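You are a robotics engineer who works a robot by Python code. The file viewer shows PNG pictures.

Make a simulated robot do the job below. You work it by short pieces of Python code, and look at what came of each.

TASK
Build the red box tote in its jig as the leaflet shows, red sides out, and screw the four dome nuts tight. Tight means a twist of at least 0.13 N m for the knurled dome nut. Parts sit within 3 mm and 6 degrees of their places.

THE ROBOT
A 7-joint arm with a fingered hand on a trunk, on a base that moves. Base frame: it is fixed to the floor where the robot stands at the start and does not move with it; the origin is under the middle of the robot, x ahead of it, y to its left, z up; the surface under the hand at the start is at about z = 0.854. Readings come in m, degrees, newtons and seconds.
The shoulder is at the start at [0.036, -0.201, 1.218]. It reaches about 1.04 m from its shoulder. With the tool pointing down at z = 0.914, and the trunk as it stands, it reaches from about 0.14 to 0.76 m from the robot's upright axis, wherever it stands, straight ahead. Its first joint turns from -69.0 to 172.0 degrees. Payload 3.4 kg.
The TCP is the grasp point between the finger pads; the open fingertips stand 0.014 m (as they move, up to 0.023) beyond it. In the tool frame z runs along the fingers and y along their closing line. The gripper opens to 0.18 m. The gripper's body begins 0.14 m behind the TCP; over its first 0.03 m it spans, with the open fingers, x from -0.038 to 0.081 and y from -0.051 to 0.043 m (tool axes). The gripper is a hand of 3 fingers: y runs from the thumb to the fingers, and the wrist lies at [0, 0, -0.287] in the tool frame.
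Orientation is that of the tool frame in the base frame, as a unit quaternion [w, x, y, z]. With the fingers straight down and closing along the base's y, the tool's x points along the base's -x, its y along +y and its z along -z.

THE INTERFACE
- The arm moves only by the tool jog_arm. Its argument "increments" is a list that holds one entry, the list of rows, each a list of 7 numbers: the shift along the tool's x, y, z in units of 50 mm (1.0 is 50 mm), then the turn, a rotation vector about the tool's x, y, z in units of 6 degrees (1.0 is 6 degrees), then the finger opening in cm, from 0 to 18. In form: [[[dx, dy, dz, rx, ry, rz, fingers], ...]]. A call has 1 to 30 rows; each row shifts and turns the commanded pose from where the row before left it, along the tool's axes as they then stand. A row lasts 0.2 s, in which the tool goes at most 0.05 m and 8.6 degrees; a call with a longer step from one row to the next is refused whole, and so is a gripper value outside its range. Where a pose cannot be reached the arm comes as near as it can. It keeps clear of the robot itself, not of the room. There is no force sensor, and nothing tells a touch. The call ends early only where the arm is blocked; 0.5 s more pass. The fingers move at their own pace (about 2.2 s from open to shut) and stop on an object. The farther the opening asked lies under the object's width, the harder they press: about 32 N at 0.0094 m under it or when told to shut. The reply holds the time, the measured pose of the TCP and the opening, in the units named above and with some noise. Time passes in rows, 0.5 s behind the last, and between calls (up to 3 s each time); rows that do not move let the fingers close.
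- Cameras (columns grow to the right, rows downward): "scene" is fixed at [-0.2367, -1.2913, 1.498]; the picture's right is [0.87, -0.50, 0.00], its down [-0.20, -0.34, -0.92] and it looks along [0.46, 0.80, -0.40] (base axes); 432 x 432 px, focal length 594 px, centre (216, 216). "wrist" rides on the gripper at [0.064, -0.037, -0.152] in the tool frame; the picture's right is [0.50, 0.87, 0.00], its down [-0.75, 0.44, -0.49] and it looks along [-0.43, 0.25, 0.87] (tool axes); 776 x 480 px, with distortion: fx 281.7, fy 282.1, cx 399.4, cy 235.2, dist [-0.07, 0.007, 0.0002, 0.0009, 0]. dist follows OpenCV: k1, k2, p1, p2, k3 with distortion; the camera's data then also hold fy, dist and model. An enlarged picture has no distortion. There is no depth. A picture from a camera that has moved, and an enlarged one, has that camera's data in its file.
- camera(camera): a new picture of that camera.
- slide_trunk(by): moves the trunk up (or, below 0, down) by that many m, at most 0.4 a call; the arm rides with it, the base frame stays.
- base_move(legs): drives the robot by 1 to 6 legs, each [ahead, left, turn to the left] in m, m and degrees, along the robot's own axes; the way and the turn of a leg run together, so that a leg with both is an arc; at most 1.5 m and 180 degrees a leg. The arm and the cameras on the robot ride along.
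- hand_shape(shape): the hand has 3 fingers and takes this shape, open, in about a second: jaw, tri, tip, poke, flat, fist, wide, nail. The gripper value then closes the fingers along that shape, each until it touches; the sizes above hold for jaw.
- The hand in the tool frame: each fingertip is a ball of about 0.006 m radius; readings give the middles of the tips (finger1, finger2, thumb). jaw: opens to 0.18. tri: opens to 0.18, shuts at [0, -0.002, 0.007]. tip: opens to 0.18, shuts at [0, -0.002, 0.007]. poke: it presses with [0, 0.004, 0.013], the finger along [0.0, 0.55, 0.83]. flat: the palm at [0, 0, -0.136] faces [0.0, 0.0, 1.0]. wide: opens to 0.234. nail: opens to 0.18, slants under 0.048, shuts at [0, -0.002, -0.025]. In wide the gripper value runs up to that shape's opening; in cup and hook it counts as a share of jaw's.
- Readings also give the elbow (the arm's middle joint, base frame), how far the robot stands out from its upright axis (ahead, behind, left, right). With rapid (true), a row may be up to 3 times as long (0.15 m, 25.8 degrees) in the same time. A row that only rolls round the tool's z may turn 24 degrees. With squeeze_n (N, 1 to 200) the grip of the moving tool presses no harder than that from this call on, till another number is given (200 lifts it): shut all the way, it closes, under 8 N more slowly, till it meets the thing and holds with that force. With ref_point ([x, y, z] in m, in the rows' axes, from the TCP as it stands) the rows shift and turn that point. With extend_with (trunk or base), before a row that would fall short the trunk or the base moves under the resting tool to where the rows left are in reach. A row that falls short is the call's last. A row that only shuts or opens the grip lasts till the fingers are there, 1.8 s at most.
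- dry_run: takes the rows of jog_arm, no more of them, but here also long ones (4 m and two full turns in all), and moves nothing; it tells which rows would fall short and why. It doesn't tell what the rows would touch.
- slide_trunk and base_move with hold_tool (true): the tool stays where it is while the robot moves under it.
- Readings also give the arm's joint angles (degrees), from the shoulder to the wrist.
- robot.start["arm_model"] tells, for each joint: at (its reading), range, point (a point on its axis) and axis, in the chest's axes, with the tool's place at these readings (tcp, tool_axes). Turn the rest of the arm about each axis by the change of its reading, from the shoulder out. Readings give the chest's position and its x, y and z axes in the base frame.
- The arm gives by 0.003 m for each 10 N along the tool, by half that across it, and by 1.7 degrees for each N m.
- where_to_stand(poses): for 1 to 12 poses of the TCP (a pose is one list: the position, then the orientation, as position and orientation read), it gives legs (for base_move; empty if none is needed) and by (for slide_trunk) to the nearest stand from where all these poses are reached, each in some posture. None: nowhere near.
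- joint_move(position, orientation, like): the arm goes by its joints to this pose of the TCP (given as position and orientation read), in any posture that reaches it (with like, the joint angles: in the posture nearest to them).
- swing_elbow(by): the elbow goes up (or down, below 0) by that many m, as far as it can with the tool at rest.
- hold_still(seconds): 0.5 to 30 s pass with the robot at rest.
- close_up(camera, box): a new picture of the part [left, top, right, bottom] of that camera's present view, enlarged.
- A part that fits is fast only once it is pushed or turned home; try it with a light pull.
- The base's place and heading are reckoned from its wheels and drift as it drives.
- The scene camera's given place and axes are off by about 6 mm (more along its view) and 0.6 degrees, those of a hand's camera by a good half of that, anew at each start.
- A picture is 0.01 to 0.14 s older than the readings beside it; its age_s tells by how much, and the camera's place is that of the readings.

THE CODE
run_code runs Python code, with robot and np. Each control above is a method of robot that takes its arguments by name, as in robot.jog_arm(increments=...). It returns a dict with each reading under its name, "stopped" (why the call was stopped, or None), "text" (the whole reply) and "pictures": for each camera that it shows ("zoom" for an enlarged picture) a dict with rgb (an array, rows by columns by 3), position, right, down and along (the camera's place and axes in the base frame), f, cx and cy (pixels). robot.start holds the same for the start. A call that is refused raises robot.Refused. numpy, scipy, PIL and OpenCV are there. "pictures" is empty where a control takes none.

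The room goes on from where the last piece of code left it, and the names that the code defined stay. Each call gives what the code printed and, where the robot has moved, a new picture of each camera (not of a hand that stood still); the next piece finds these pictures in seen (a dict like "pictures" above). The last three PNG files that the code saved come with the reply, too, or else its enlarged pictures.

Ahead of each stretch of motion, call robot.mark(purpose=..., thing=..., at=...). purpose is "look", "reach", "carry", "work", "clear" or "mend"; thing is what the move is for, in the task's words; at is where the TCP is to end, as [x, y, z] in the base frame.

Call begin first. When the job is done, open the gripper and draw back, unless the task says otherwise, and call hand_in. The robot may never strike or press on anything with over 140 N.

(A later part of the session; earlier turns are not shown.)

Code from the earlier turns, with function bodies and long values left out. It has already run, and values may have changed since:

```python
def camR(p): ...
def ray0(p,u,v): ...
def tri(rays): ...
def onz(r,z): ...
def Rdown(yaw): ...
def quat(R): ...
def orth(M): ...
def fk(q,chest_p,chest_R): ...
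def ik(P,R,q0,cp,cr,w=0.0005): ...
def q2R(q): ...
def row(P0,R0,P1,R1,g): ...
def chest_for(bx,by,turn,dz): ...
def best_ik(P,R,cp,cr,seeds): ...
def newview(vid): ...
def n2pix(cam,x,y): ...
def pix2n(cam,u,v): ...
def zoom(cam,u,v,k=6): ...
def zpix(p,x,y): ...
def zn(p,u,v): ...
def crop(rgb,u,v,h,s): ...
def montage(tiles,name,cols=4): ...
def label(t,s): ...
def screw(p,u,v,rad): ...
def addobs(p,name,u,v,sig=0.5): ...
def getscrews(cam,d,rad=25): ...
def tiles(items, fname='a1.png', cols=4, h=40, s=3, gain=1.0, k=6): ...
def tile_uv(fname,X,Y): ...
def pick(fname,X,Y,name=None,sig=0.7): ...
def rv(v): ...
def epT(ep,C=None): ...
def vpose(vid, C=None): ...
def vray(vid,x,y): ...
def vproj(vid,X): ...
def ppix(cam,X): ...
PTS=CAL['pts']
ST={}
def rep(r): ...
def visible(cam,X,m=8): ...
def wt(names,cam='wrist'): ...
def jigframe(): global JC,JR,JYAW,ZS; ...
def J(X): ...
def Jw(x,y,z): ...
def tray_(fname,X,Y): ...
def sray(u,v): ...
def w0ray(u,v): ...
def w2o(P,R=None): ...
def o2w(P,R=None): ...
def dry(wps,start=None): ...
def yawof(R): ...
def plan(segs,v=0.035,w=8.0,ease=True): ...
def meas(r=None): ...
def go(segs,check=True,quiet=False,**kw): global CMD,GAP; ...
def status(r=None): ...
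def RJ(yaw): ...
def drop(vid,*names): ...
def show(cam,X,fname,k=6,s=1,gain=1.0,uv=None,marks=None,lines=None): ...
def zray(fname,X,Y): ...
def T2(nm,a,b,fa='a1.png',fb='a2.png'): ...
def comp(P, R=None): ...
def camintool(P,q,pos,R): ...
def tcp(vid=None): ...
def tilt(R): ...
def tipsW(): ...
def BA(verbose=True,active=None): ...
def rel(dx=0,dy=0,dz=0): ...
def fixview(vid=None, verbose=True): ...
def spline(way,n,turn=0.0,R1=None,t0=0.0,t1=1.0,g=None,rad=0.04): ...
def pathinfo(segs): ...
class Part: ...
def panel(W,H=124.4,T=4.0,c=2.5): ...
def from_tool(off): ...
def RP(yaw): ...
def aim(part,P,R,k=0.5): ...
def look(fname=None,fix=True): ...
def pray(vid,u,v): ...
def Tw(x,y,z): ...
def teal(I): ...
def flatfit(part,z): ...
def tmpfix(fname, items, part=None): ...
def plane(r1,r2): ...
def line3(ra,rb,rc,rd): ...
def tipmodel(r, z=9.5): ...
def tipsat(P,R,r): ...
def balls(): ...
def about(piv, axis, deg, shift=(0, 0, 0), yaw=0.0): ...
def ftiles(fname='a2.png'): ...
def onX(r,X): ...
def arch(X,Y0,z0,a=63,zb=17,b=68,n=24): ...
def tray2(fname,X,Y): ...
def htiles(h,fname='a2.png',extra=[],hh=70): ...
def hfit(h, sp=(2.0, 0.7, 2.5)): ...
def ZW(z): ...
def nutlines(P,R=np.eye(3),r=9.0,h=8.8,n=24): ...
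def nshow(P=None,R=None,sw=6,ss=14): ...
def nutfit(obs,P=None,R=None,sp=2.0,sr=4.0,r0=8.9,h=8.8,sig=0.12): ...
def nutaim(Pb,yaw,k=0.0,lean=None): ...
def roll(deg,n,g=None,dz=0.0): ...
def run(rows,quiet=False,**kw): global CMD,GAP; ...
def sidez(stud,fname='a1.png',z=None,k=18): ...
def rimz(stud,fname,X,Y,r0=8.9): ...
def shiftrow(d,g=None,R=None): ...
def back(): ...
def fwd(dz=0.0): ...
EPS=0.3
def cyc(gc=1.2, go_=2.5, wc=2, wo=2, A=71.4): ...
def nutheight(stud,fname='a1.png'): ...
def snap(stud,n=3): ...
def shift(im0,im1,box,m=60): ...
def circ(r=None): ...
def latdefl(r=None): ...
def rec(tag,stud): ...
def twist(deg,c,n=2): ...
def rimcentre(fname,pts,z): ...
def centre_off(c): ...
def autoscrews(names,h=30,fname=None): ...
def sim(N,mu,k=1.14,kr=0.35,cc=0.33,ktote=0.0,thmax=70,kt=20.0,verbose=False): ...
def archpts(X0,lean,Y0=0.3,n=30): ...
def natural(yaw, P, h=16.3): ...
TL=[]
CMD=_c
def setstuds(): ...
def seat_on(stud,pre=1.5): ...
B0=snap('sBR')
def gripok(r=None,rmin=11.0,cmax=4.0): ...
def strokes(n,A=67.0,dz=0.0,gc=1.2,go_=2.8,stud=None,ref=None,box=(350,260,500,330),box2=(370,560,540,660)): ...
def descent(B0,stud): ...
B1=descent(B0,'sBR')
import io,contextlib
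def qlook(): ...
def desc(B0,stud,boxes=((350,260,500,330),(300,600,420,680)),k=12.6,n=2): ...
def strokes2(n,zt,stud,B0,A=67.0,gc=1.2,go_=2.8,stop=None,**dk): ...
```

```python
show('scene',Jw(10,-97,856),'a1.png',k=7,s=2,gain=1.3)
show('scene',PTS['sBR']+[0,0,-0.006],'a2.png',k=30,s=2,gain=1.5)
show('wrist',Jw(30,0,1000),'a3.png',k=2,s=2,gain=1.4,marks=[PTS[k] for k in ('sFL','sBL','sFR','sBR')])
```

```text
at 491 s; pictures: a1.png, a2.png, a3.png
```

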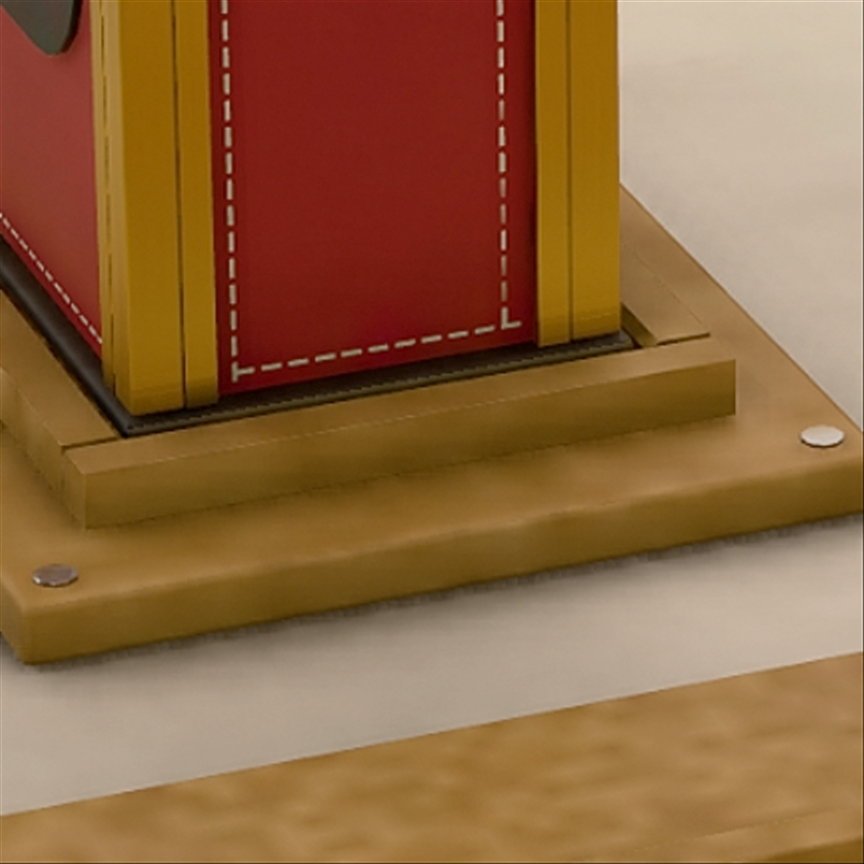

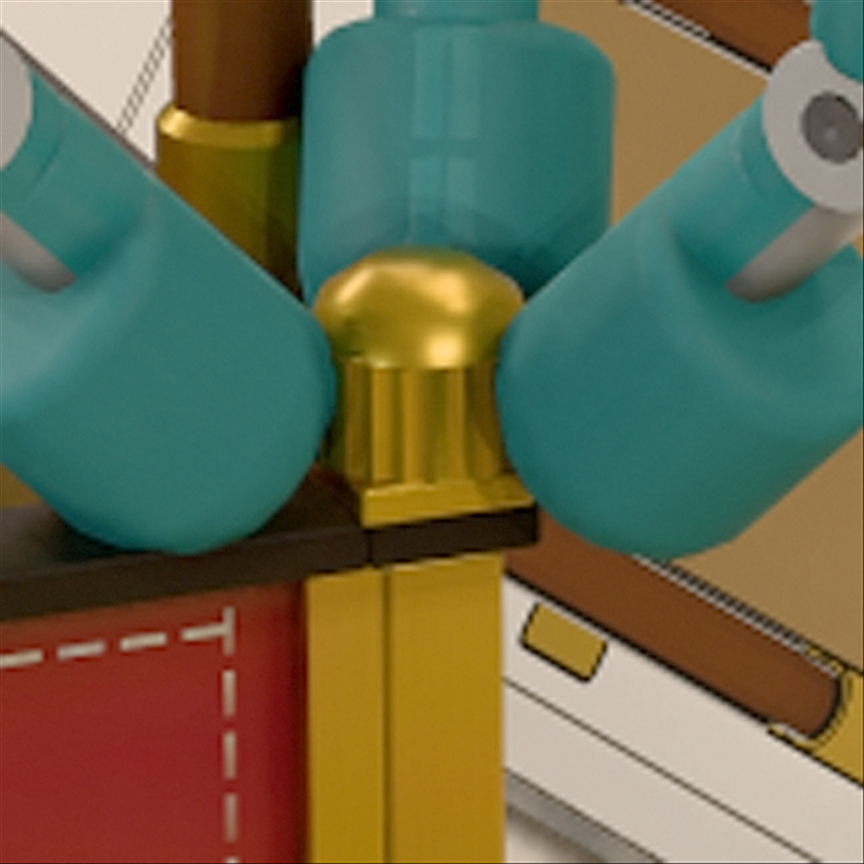

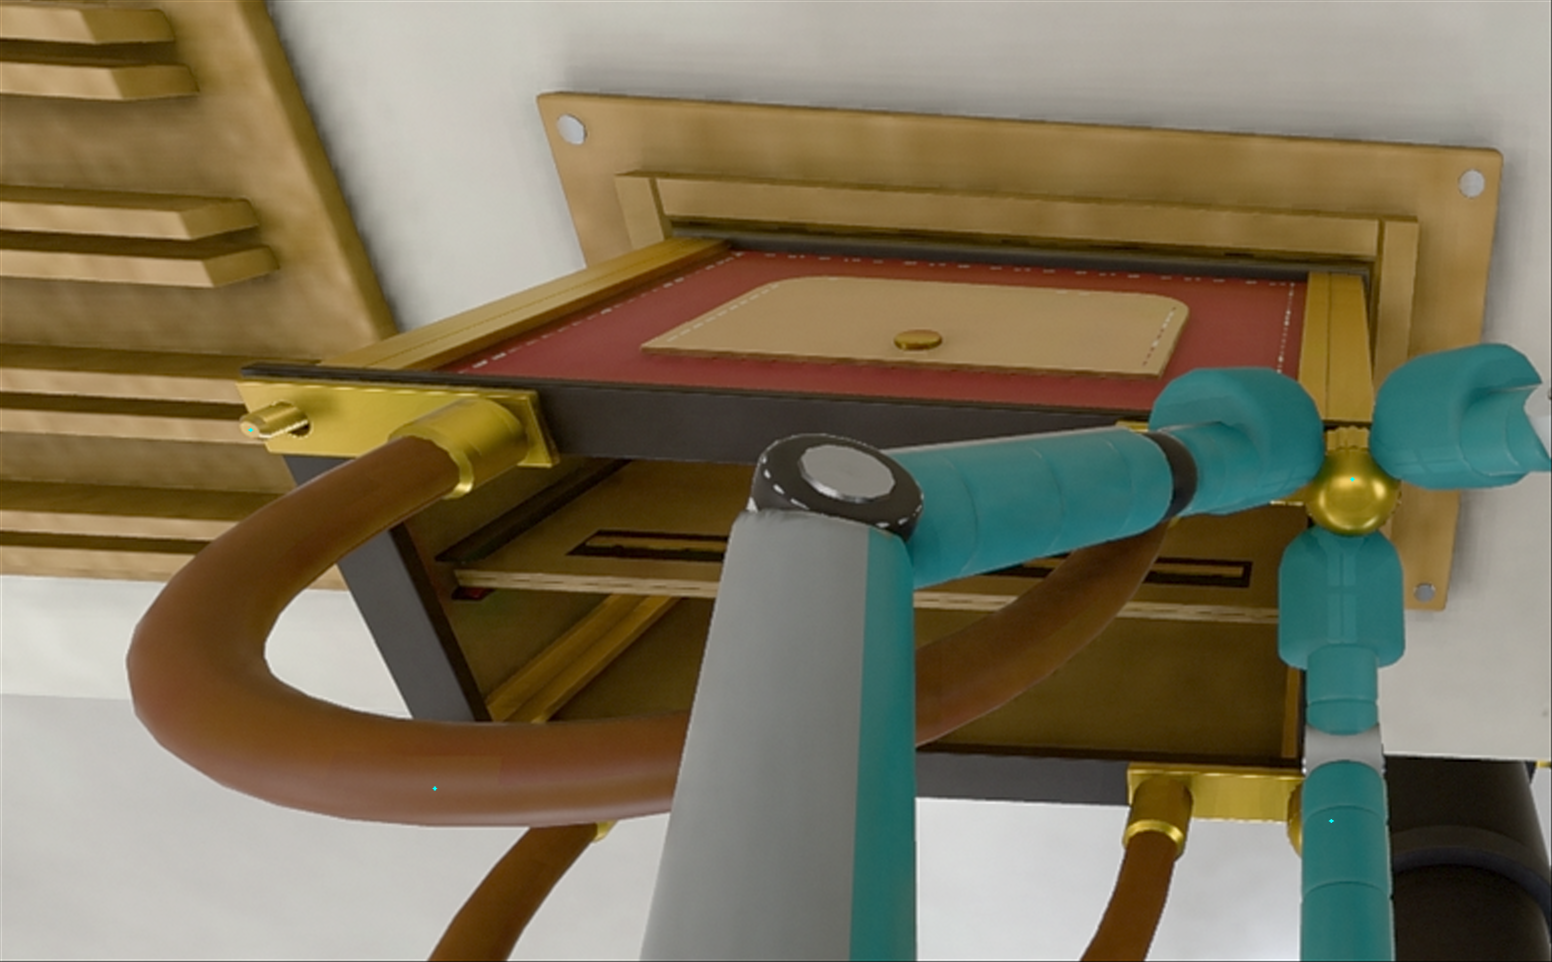

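```python
TL.clear();rec('25 grip','sBR')
r=run(roll(33,2),quiet=True);rec('half','sBR')
L=latdefl()
if L[0][1]+L[1][1]>-4:
    r=run(roll(34,2),quiet=True);rec('end','sBR')
montage(TL,'a2.png',3);sidez('sBR')
```

```text
25 grip t 490.5 tcp [  42.1  -94.  1018.9] yaw err cam 0.13 read -0.05 yaw 153.6 gap 0.0175 r,lat,z [[12.1, -1.0, 5.2], [14.0, 0.8, 7.4], [11.0, -0.3, 6.5]] centre [-0.9  1.5] 12.5
half t 492.0 tcp [  42.2  -94.6 1018.7] yaw err cam -0.14 read -0.11 yaw 120.4 gap 0.0176 r,lat,z [[13.1, -2.0, 6.3], [13.9, -1.0, 7.1], [11.0, -0.3, 6.5]] centre [-0.2  1.9] 12.9
end t 493.0 tcp [  40.7  -96.  1018.8] yaw err cam 0.31 read 0.17 yaw 86.8 gap 0.0187 r,lat,z [[11.6, -1.1, 5.8], [13.5, -4.0, 7.7], [11.9, 0.2, 6.7]] centre [-1.3  0.7] 12.7
at 493 s; pictures: scene, wrist, a2.png, a1.png
```

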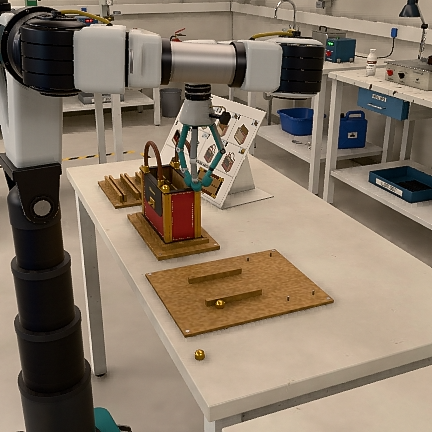

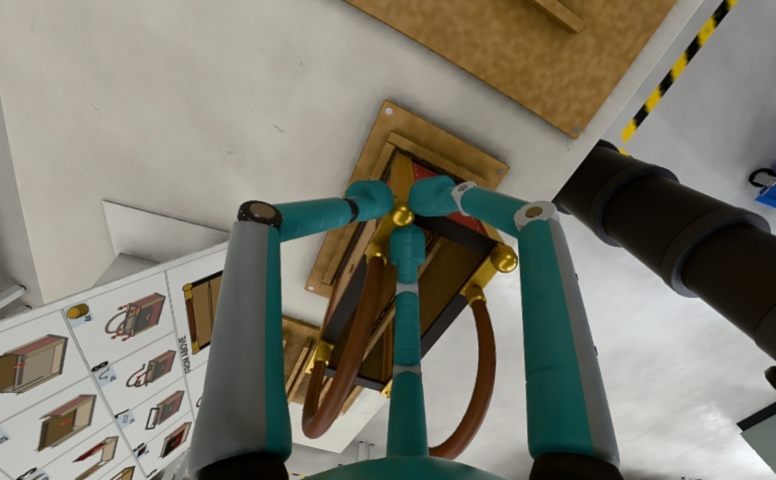

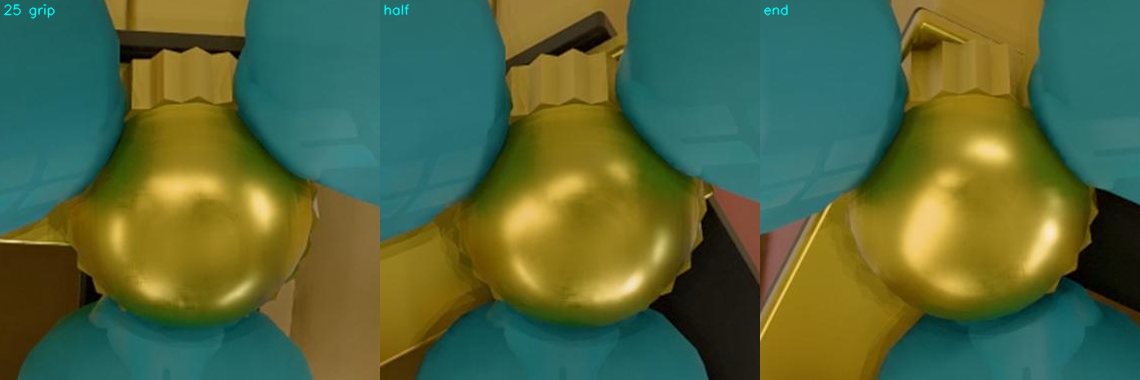

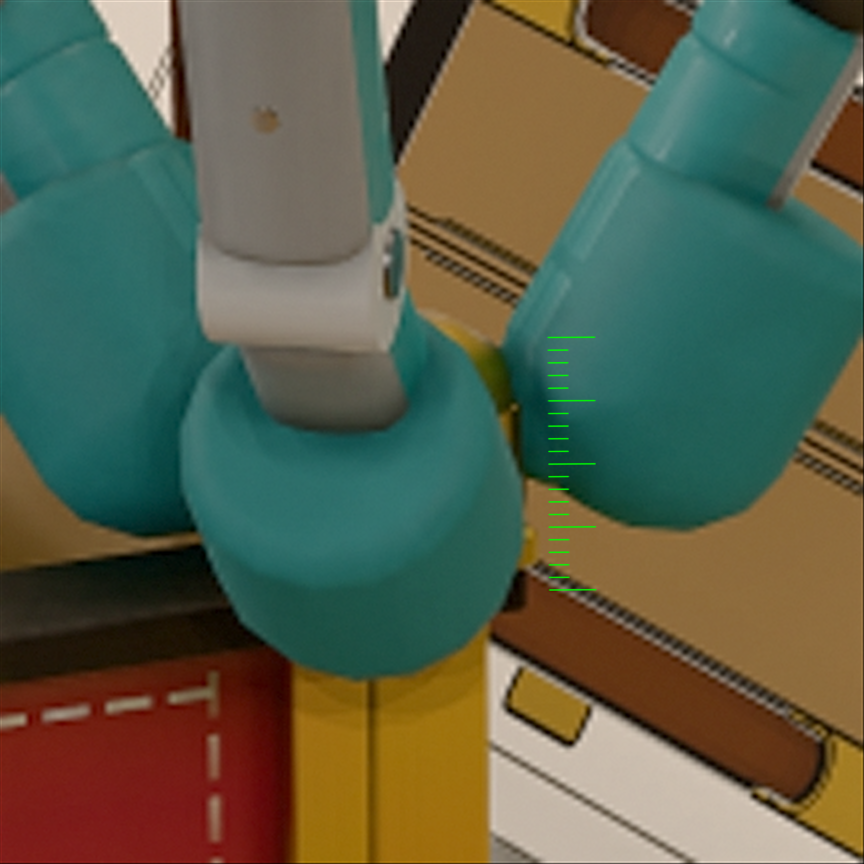

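```python
def regrip(back,dz=0.0,d=(0,0),gc=1.2,go_=2.8):
    rows=roll(EPS*2,2,go_);b=roll(-back-EPS*4,3,go_,dz=dz)
    if d[0] or d[1]:
        Rw=o2w(*CMD)[1]@rv([0,0,np.radians(EPS*2)]);s=(JR@np.array([d[0],d[1],0.]))@Rw/50;b[0][0]+=s[0];b[0][1]+=s[1]
    return run(rows+b+roll(EPS*2,2,gc),quiet=True)
TL.clear()
r=regrip(67,dz=-0.5,d=(-0.4,0));rec('26 grip','sBR');print(desc(B0,'sBR'),gripok())
if gripok()[0]:
    r=run(roll(31,2),quiet=True);rec('half','sBR')
    if latdefl()[0][1]>-2.6:
        r=run(roll(31,2),quiet=True);rec('end','sBR')
montage(TL,'a2.png',3)
```

```text
26 grip t 495.1 tcp [  42.7  -94.3 1019.2] yaw err cam -0.02 read 0.06 yaw 153.5 gap 0.0183 r,lat,z [[11.4, 0.1, 6.8], [14.6, 0.3, 6.1], [14.8, -0.8, 6.5]] centre [-1.9 -1.2] 13.7
(np.float64(2.8906185582043635), array([-28.9304,  -0.2129]), 0.9768933653831482) (np.True_, array([-1.9393, -1.1866]), np.float64(13.661000472213729), np.float64(0.060455018502665325))
half t 496.2 tcp [  42.   -94.3 1018.8] yaw err cam -0.18 read -0.20 yaw 122.3 gap 0.0184 r,lat,z [[13.1, -2.6, 6.3], [12.2, -0.9, 7.9], [11.0, 0.2, 5.4]] centre [0.7 1.2] 12.2
at 496 s; pictures: scene, wrist, a2.png
```

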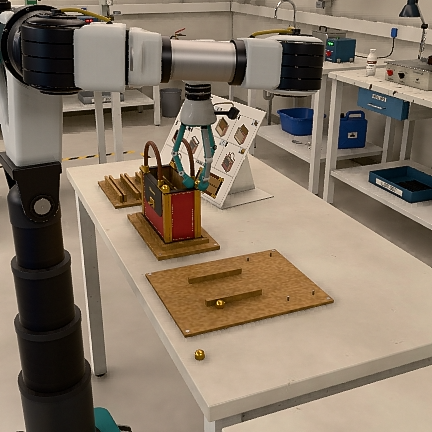

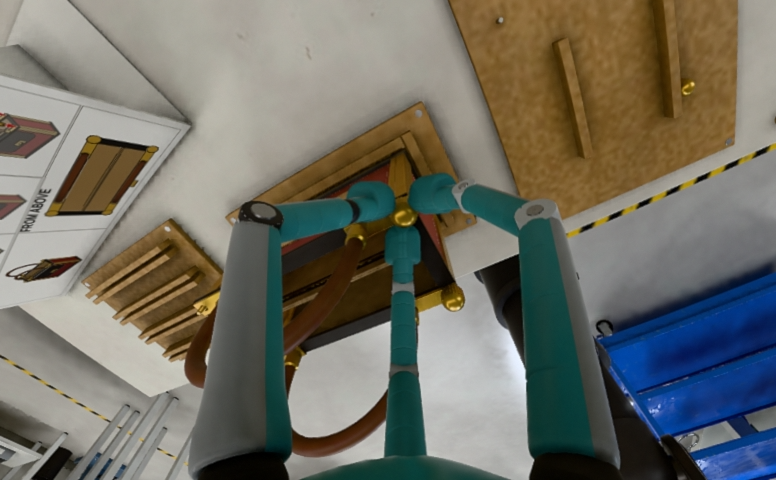

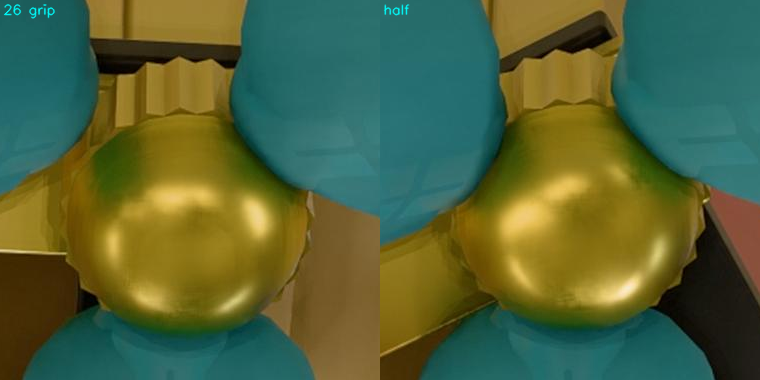

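```python
r=run(roll(28,2),quiet=True);rec('end','sBR')
if latdefl()[0][1]>-3.2:
    r=regrip(56,dz=-0.8,d=(-0.5,0));rec('27 grip','sBR');print(desc(B0,'sBR'),gripok())
montage(TL,'a2.png',4);sidez('sBR')
```

```text
end t 497.1 tcp [  41.2  -95.3 1019.2] yaw err cam 0.12 read 0.13 yaw 94.6 gap 0.0173 r,lat,z [[13.1, -2.6, 6.3], [13.9, -2.5, 7.3], [12.4, -0.6, 5.3]] centre [-0.3  0.9] 13.3
27 grip t 499.2 tcp [  41.1  -93.9 1020. ] yaw err cam 0.17 read 0.16 yaw 150.7 gap 0.0161 r,lat,z [[13.2, 0.1, 7.5], [14.1, -0.8, 6.8], [11.0, -0.0, 6.0]] centre [-0.4  1.8] 12.8
(np.float64(3.123805850507721), array([-19.8241,   2.8994]), 0.9884117841720581) (np.True_, array([-0.4328,  1.7999]), np.float64(12.80722840953755), np.float64(0.16155002240938643))
at 502 s; pictures: scene, wrist, a2.png, a1.png
```

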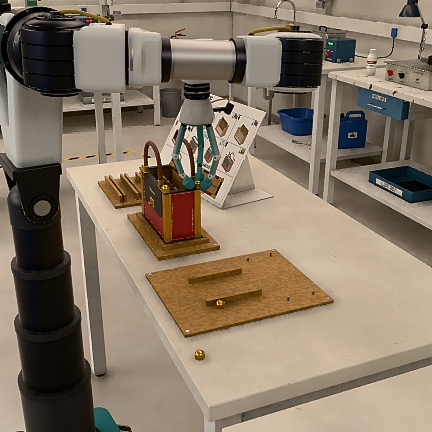

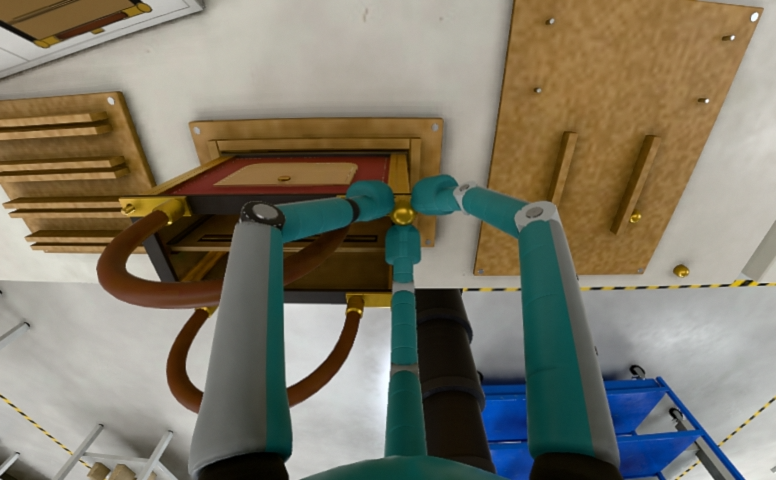

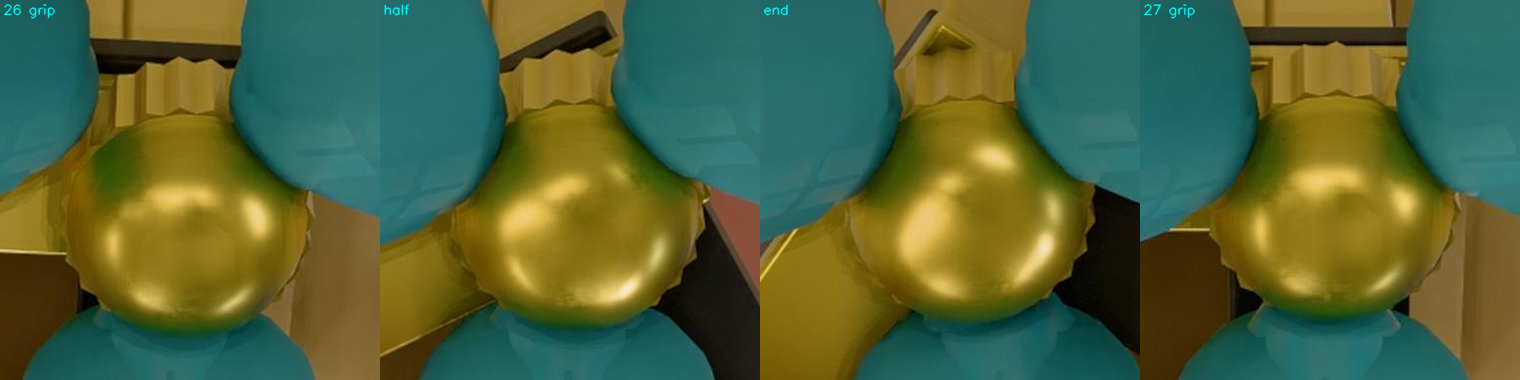

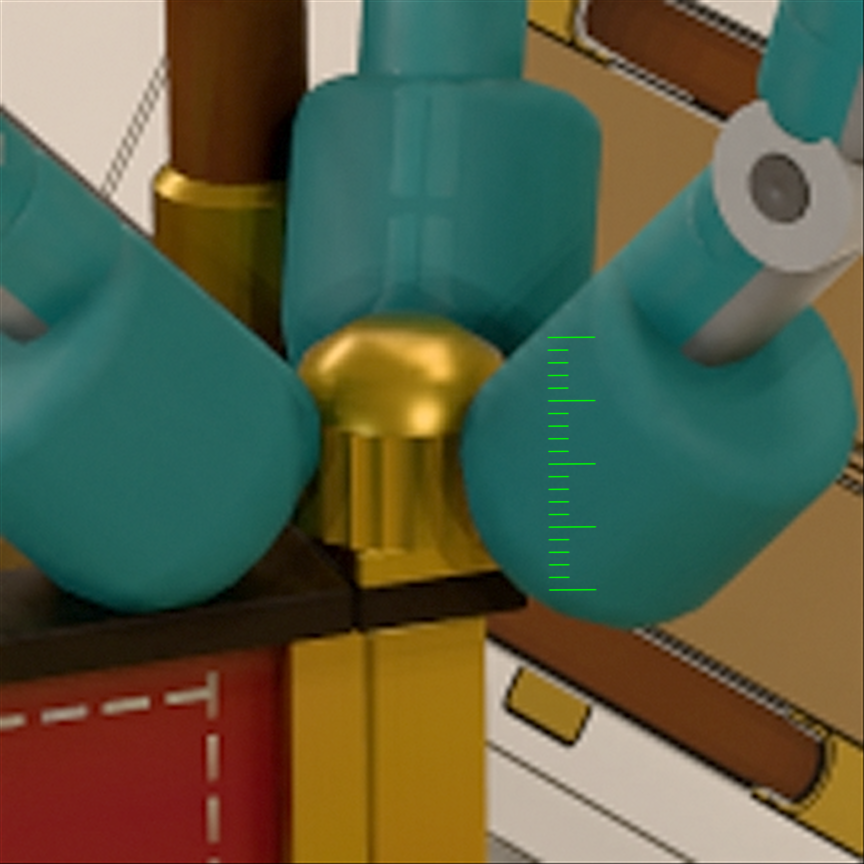

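```python
TL.clear()
for i in range(3):
    r=run(roll(57,3),quiet=True);rec('end','sBR')
    if latdefl()[0][1]<-3.0: print('wound up');break
    r=regrip(57);rec('%d grip'%(28+i),'sBR');print(desc(B0,'sBR'),gripok())
    if not gripok()[0]: break
montage(TL,'a2.png',4);sidez('sBR')
```

```text
end t 506.4 tcp [  41.3  -94.5 1019.8] yaw err cam 0.15 read 0.24 yaw 93.7 gap 0.0164 r,lat,z [[13.0, -1.5, 6.9], [13.7, -0.1, 5.9], [11.4, -0.3, 6.5]] centre [-0.2  1.4] 12.8
28 grip t 508.4 tcp [  40.3  -93.3 1020. ] yaw err cam 0.19 read 0.16 yaw 150.7 gap 0.0164 r,lat,z [[14.1, 0.4, 7.3], [12.5, 0.1, 5.4], [11.4, -0.3, 6.5]] centre [0.8 1.3] 12.7
(np.float64(3.1874961133987187), array([-19.5592,   3.409 ]), 0.9884361624717712) (np.True_, array([0.8393, 1.2782]), np.float64(12.729336402027148), np.float64(0.16185988067283574))
end t 509.6 tcp [  40.8  -94.4 1019.9] yaw err cam 0.11 read 0.24 yaw 93.6 gap 0.0159 r,lat,z [[13.9, -2.0, 6.8], [11.8, -1.0, 6.3], [11.4, -0.3, 6.5]] centre [1.3 1. ] 12.5
29 grip t 511.6 tcp [  40.1  -94.4 1019.6] yaw err cam 0.14 read 0.05 yaw 150.6 gap 0.0163 r,lat,z [[13.9, 0.1, 7.7], [11.7, 0.6, 6.5], [12.7, 0.1, 5.3]] centre [1.3 0.1] 12.8
(np.float64(3.2526200879660863), array([-19.2714,   3.8786]), 0.9900765419006348) (np.True_, array([1.2935, 0.0587]), np.float64(12.81440694467107), np.float64(0.05316073789663278))
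end t 512.9 tcp [  40.5  -94.3 1020. ] yaw err cam 0.20 read 0.32 yaw 93.7 gap 0.0165 r,lat,z [[13.3, -3.6, 6.6], [11.8, -0.1, 5.9], [12.6, 1.0, 5.3]] centre [1.1 0.1] 12.7
wound up
at 513 s; pictures: scene, wrist, a2.png, a1.png
```

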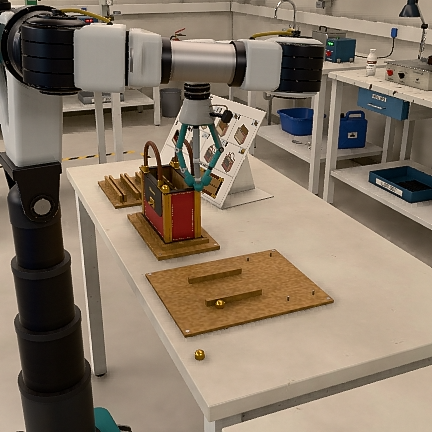

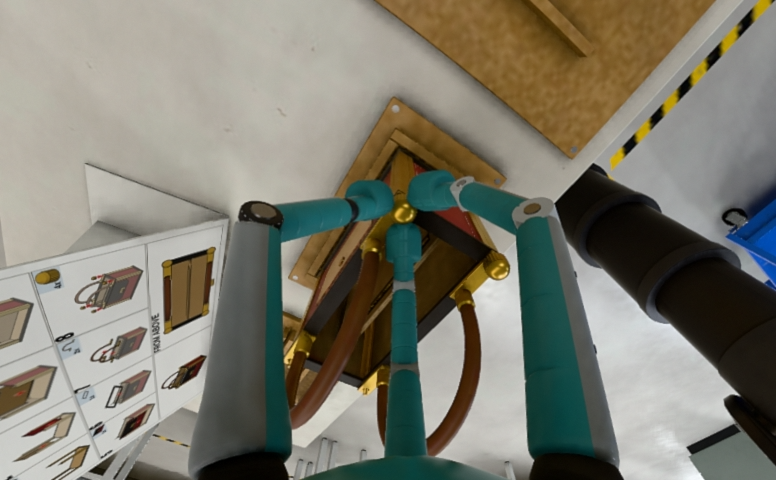

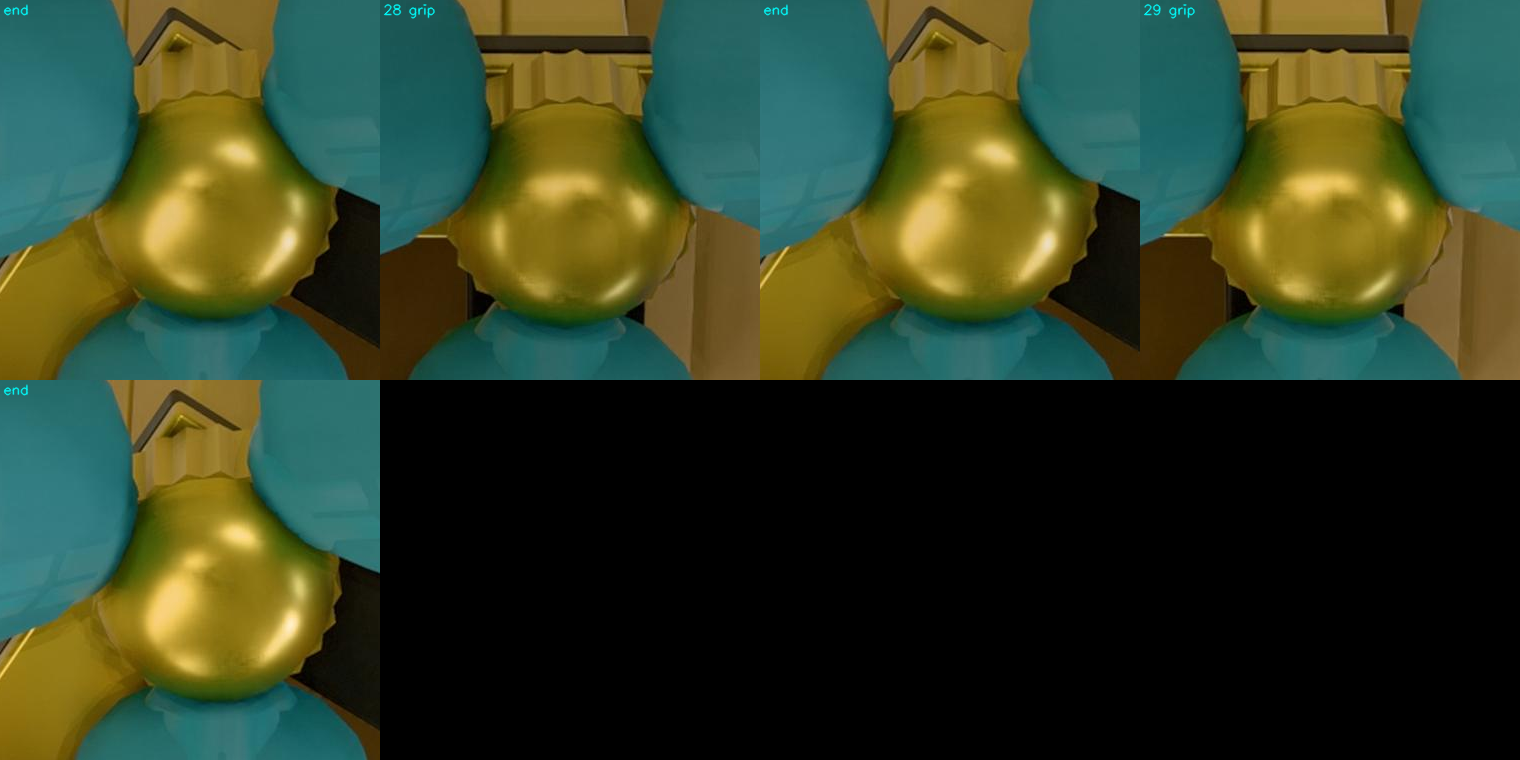

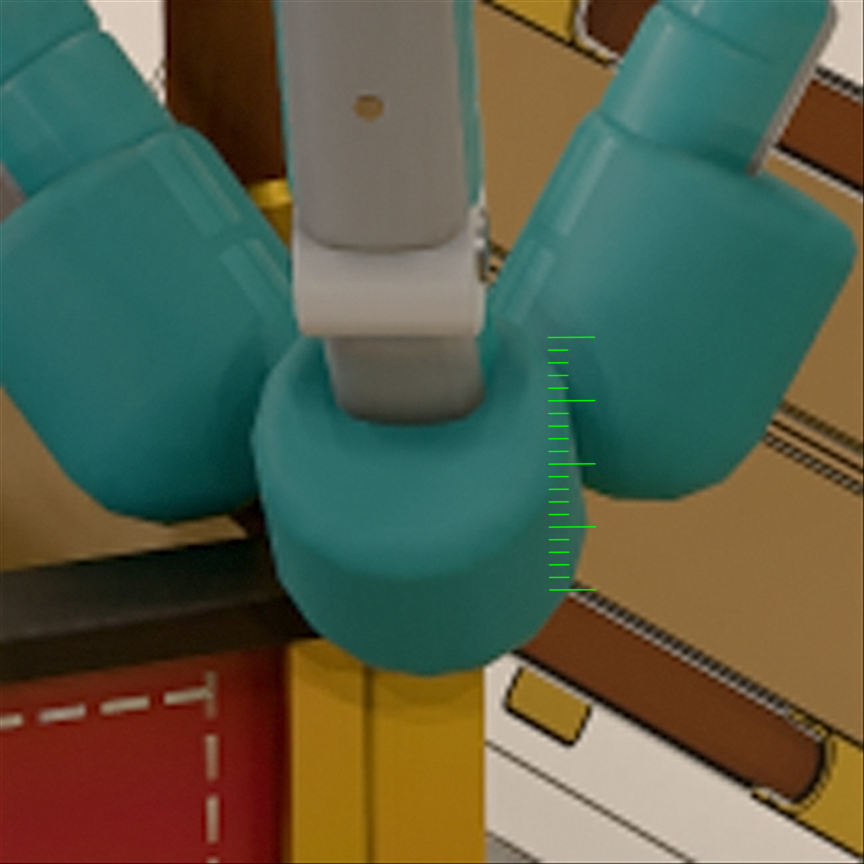

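```python
TL.clear()
def tq(): L=latdefl();return (L[0][1]+L[1][1])/2
r=regrip(59,dz=0.2,d=(0.3,0));rec('30 grip','sBR');print(desc(B0,'sBR',n=3),gripok(),tq())
show('wrist',PTS['sBR']+[0,0,0.002],'a3.png',k=9,s=2,gain=1.4)
if gripok()[0]:
    r=run(roll(64,3),quiet=True);rec('end','sBR');print(tq())
montage(TL,'a2.png',4);sidez('sBR')
```

```text
30 grip t 515.0 tcp [  40.7  -93.6 1019.1] yaw err cam 0.28 read 0.34 yaw 152.8 gap 0.0189 r,lat,z [[13.6, -1.0, 7.6], [11.7, 0.9, 5.7], [10.9, -0.2, 4.9]] centre [1.  1.3] 12.2
(np.float64(3.2867778170602544), array([-19.7702,   3.582 ]), 0.9876759648323059) (np.True_, array([0.9982, 1.2588]), np.float64(12.217699219703164), np.float64(0.3359315646726486)) -0.04999999999999999
end t 516.2 tcp [  41.4  -94.9 1019.6] yaw err cam 0.22 read 0.29 yaw 88.7 gap 0.0183 r,lat,z [[13.3, -4.2, 5.6], [11.8, 3.4, 5.9], [10.9, -0.2, 4.9]] centre [0.8 1.9] 12.8
-0.40000000000000013
at 516 s; pictures: scene, wrist, a3.png, a2.png, a1.png
```

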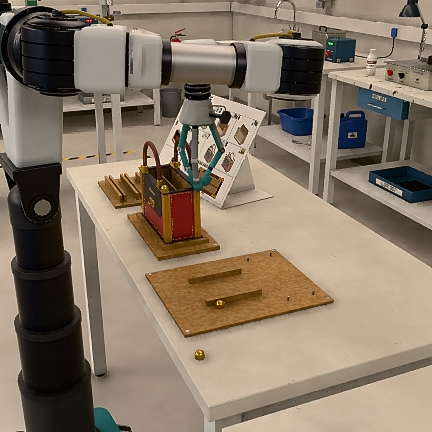

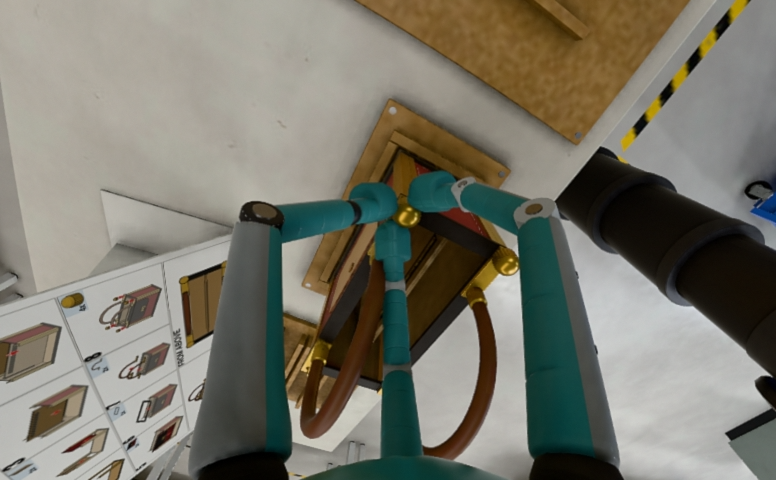

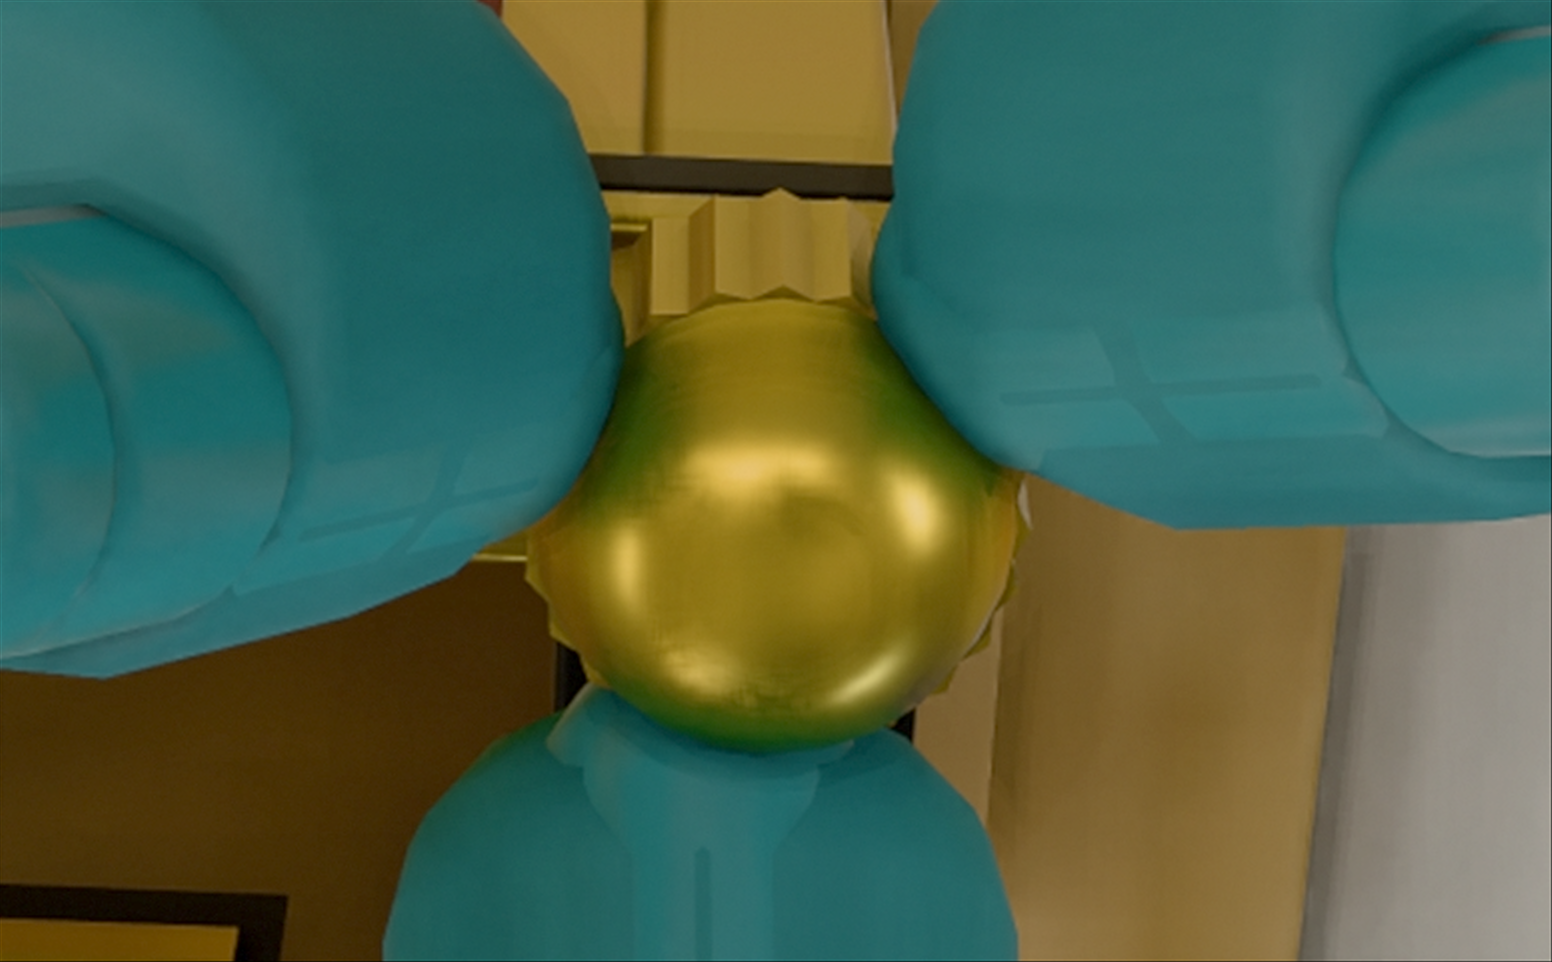

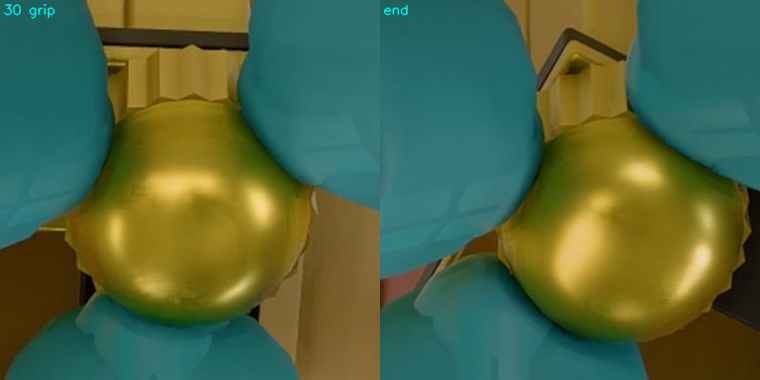

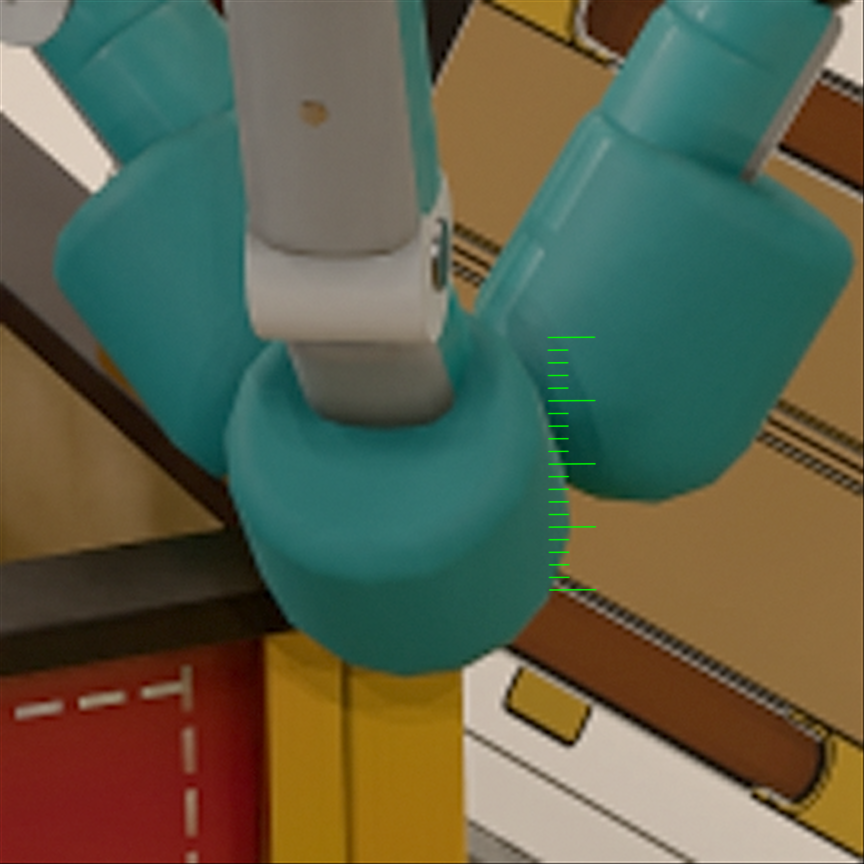

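```python
TL.clear()
r=run(roll(EPS*2,2,2.8)+roll(-60,3,2.8),quiet=True);rec('open','sBR');print(desc(B0,'sBR',n=4))
show('wrist',PTS['sBR']+[0,0,0.002],'a3.png',k=9,s=2,gain=1.4);sidez('sBR')
```

```text
open t 518.0 tcp [  40.3  -93.8 1019.9] yaw err cam 0.10 read 0.08 yaw 148.0 gap 0.0284 r,lat,z [[19.9, -0.9, 6.2], [19.0, 1.4, 7.3], [18.3, 0.2, 7.2]] centre [0.5 0.8] 19.1
(np.float64(3.160382091476109), array([-17.8193,   3.9989]), 0.9769421815872192)
at 518 s; pictures: scene, wrist, a3.png, a1.png
```

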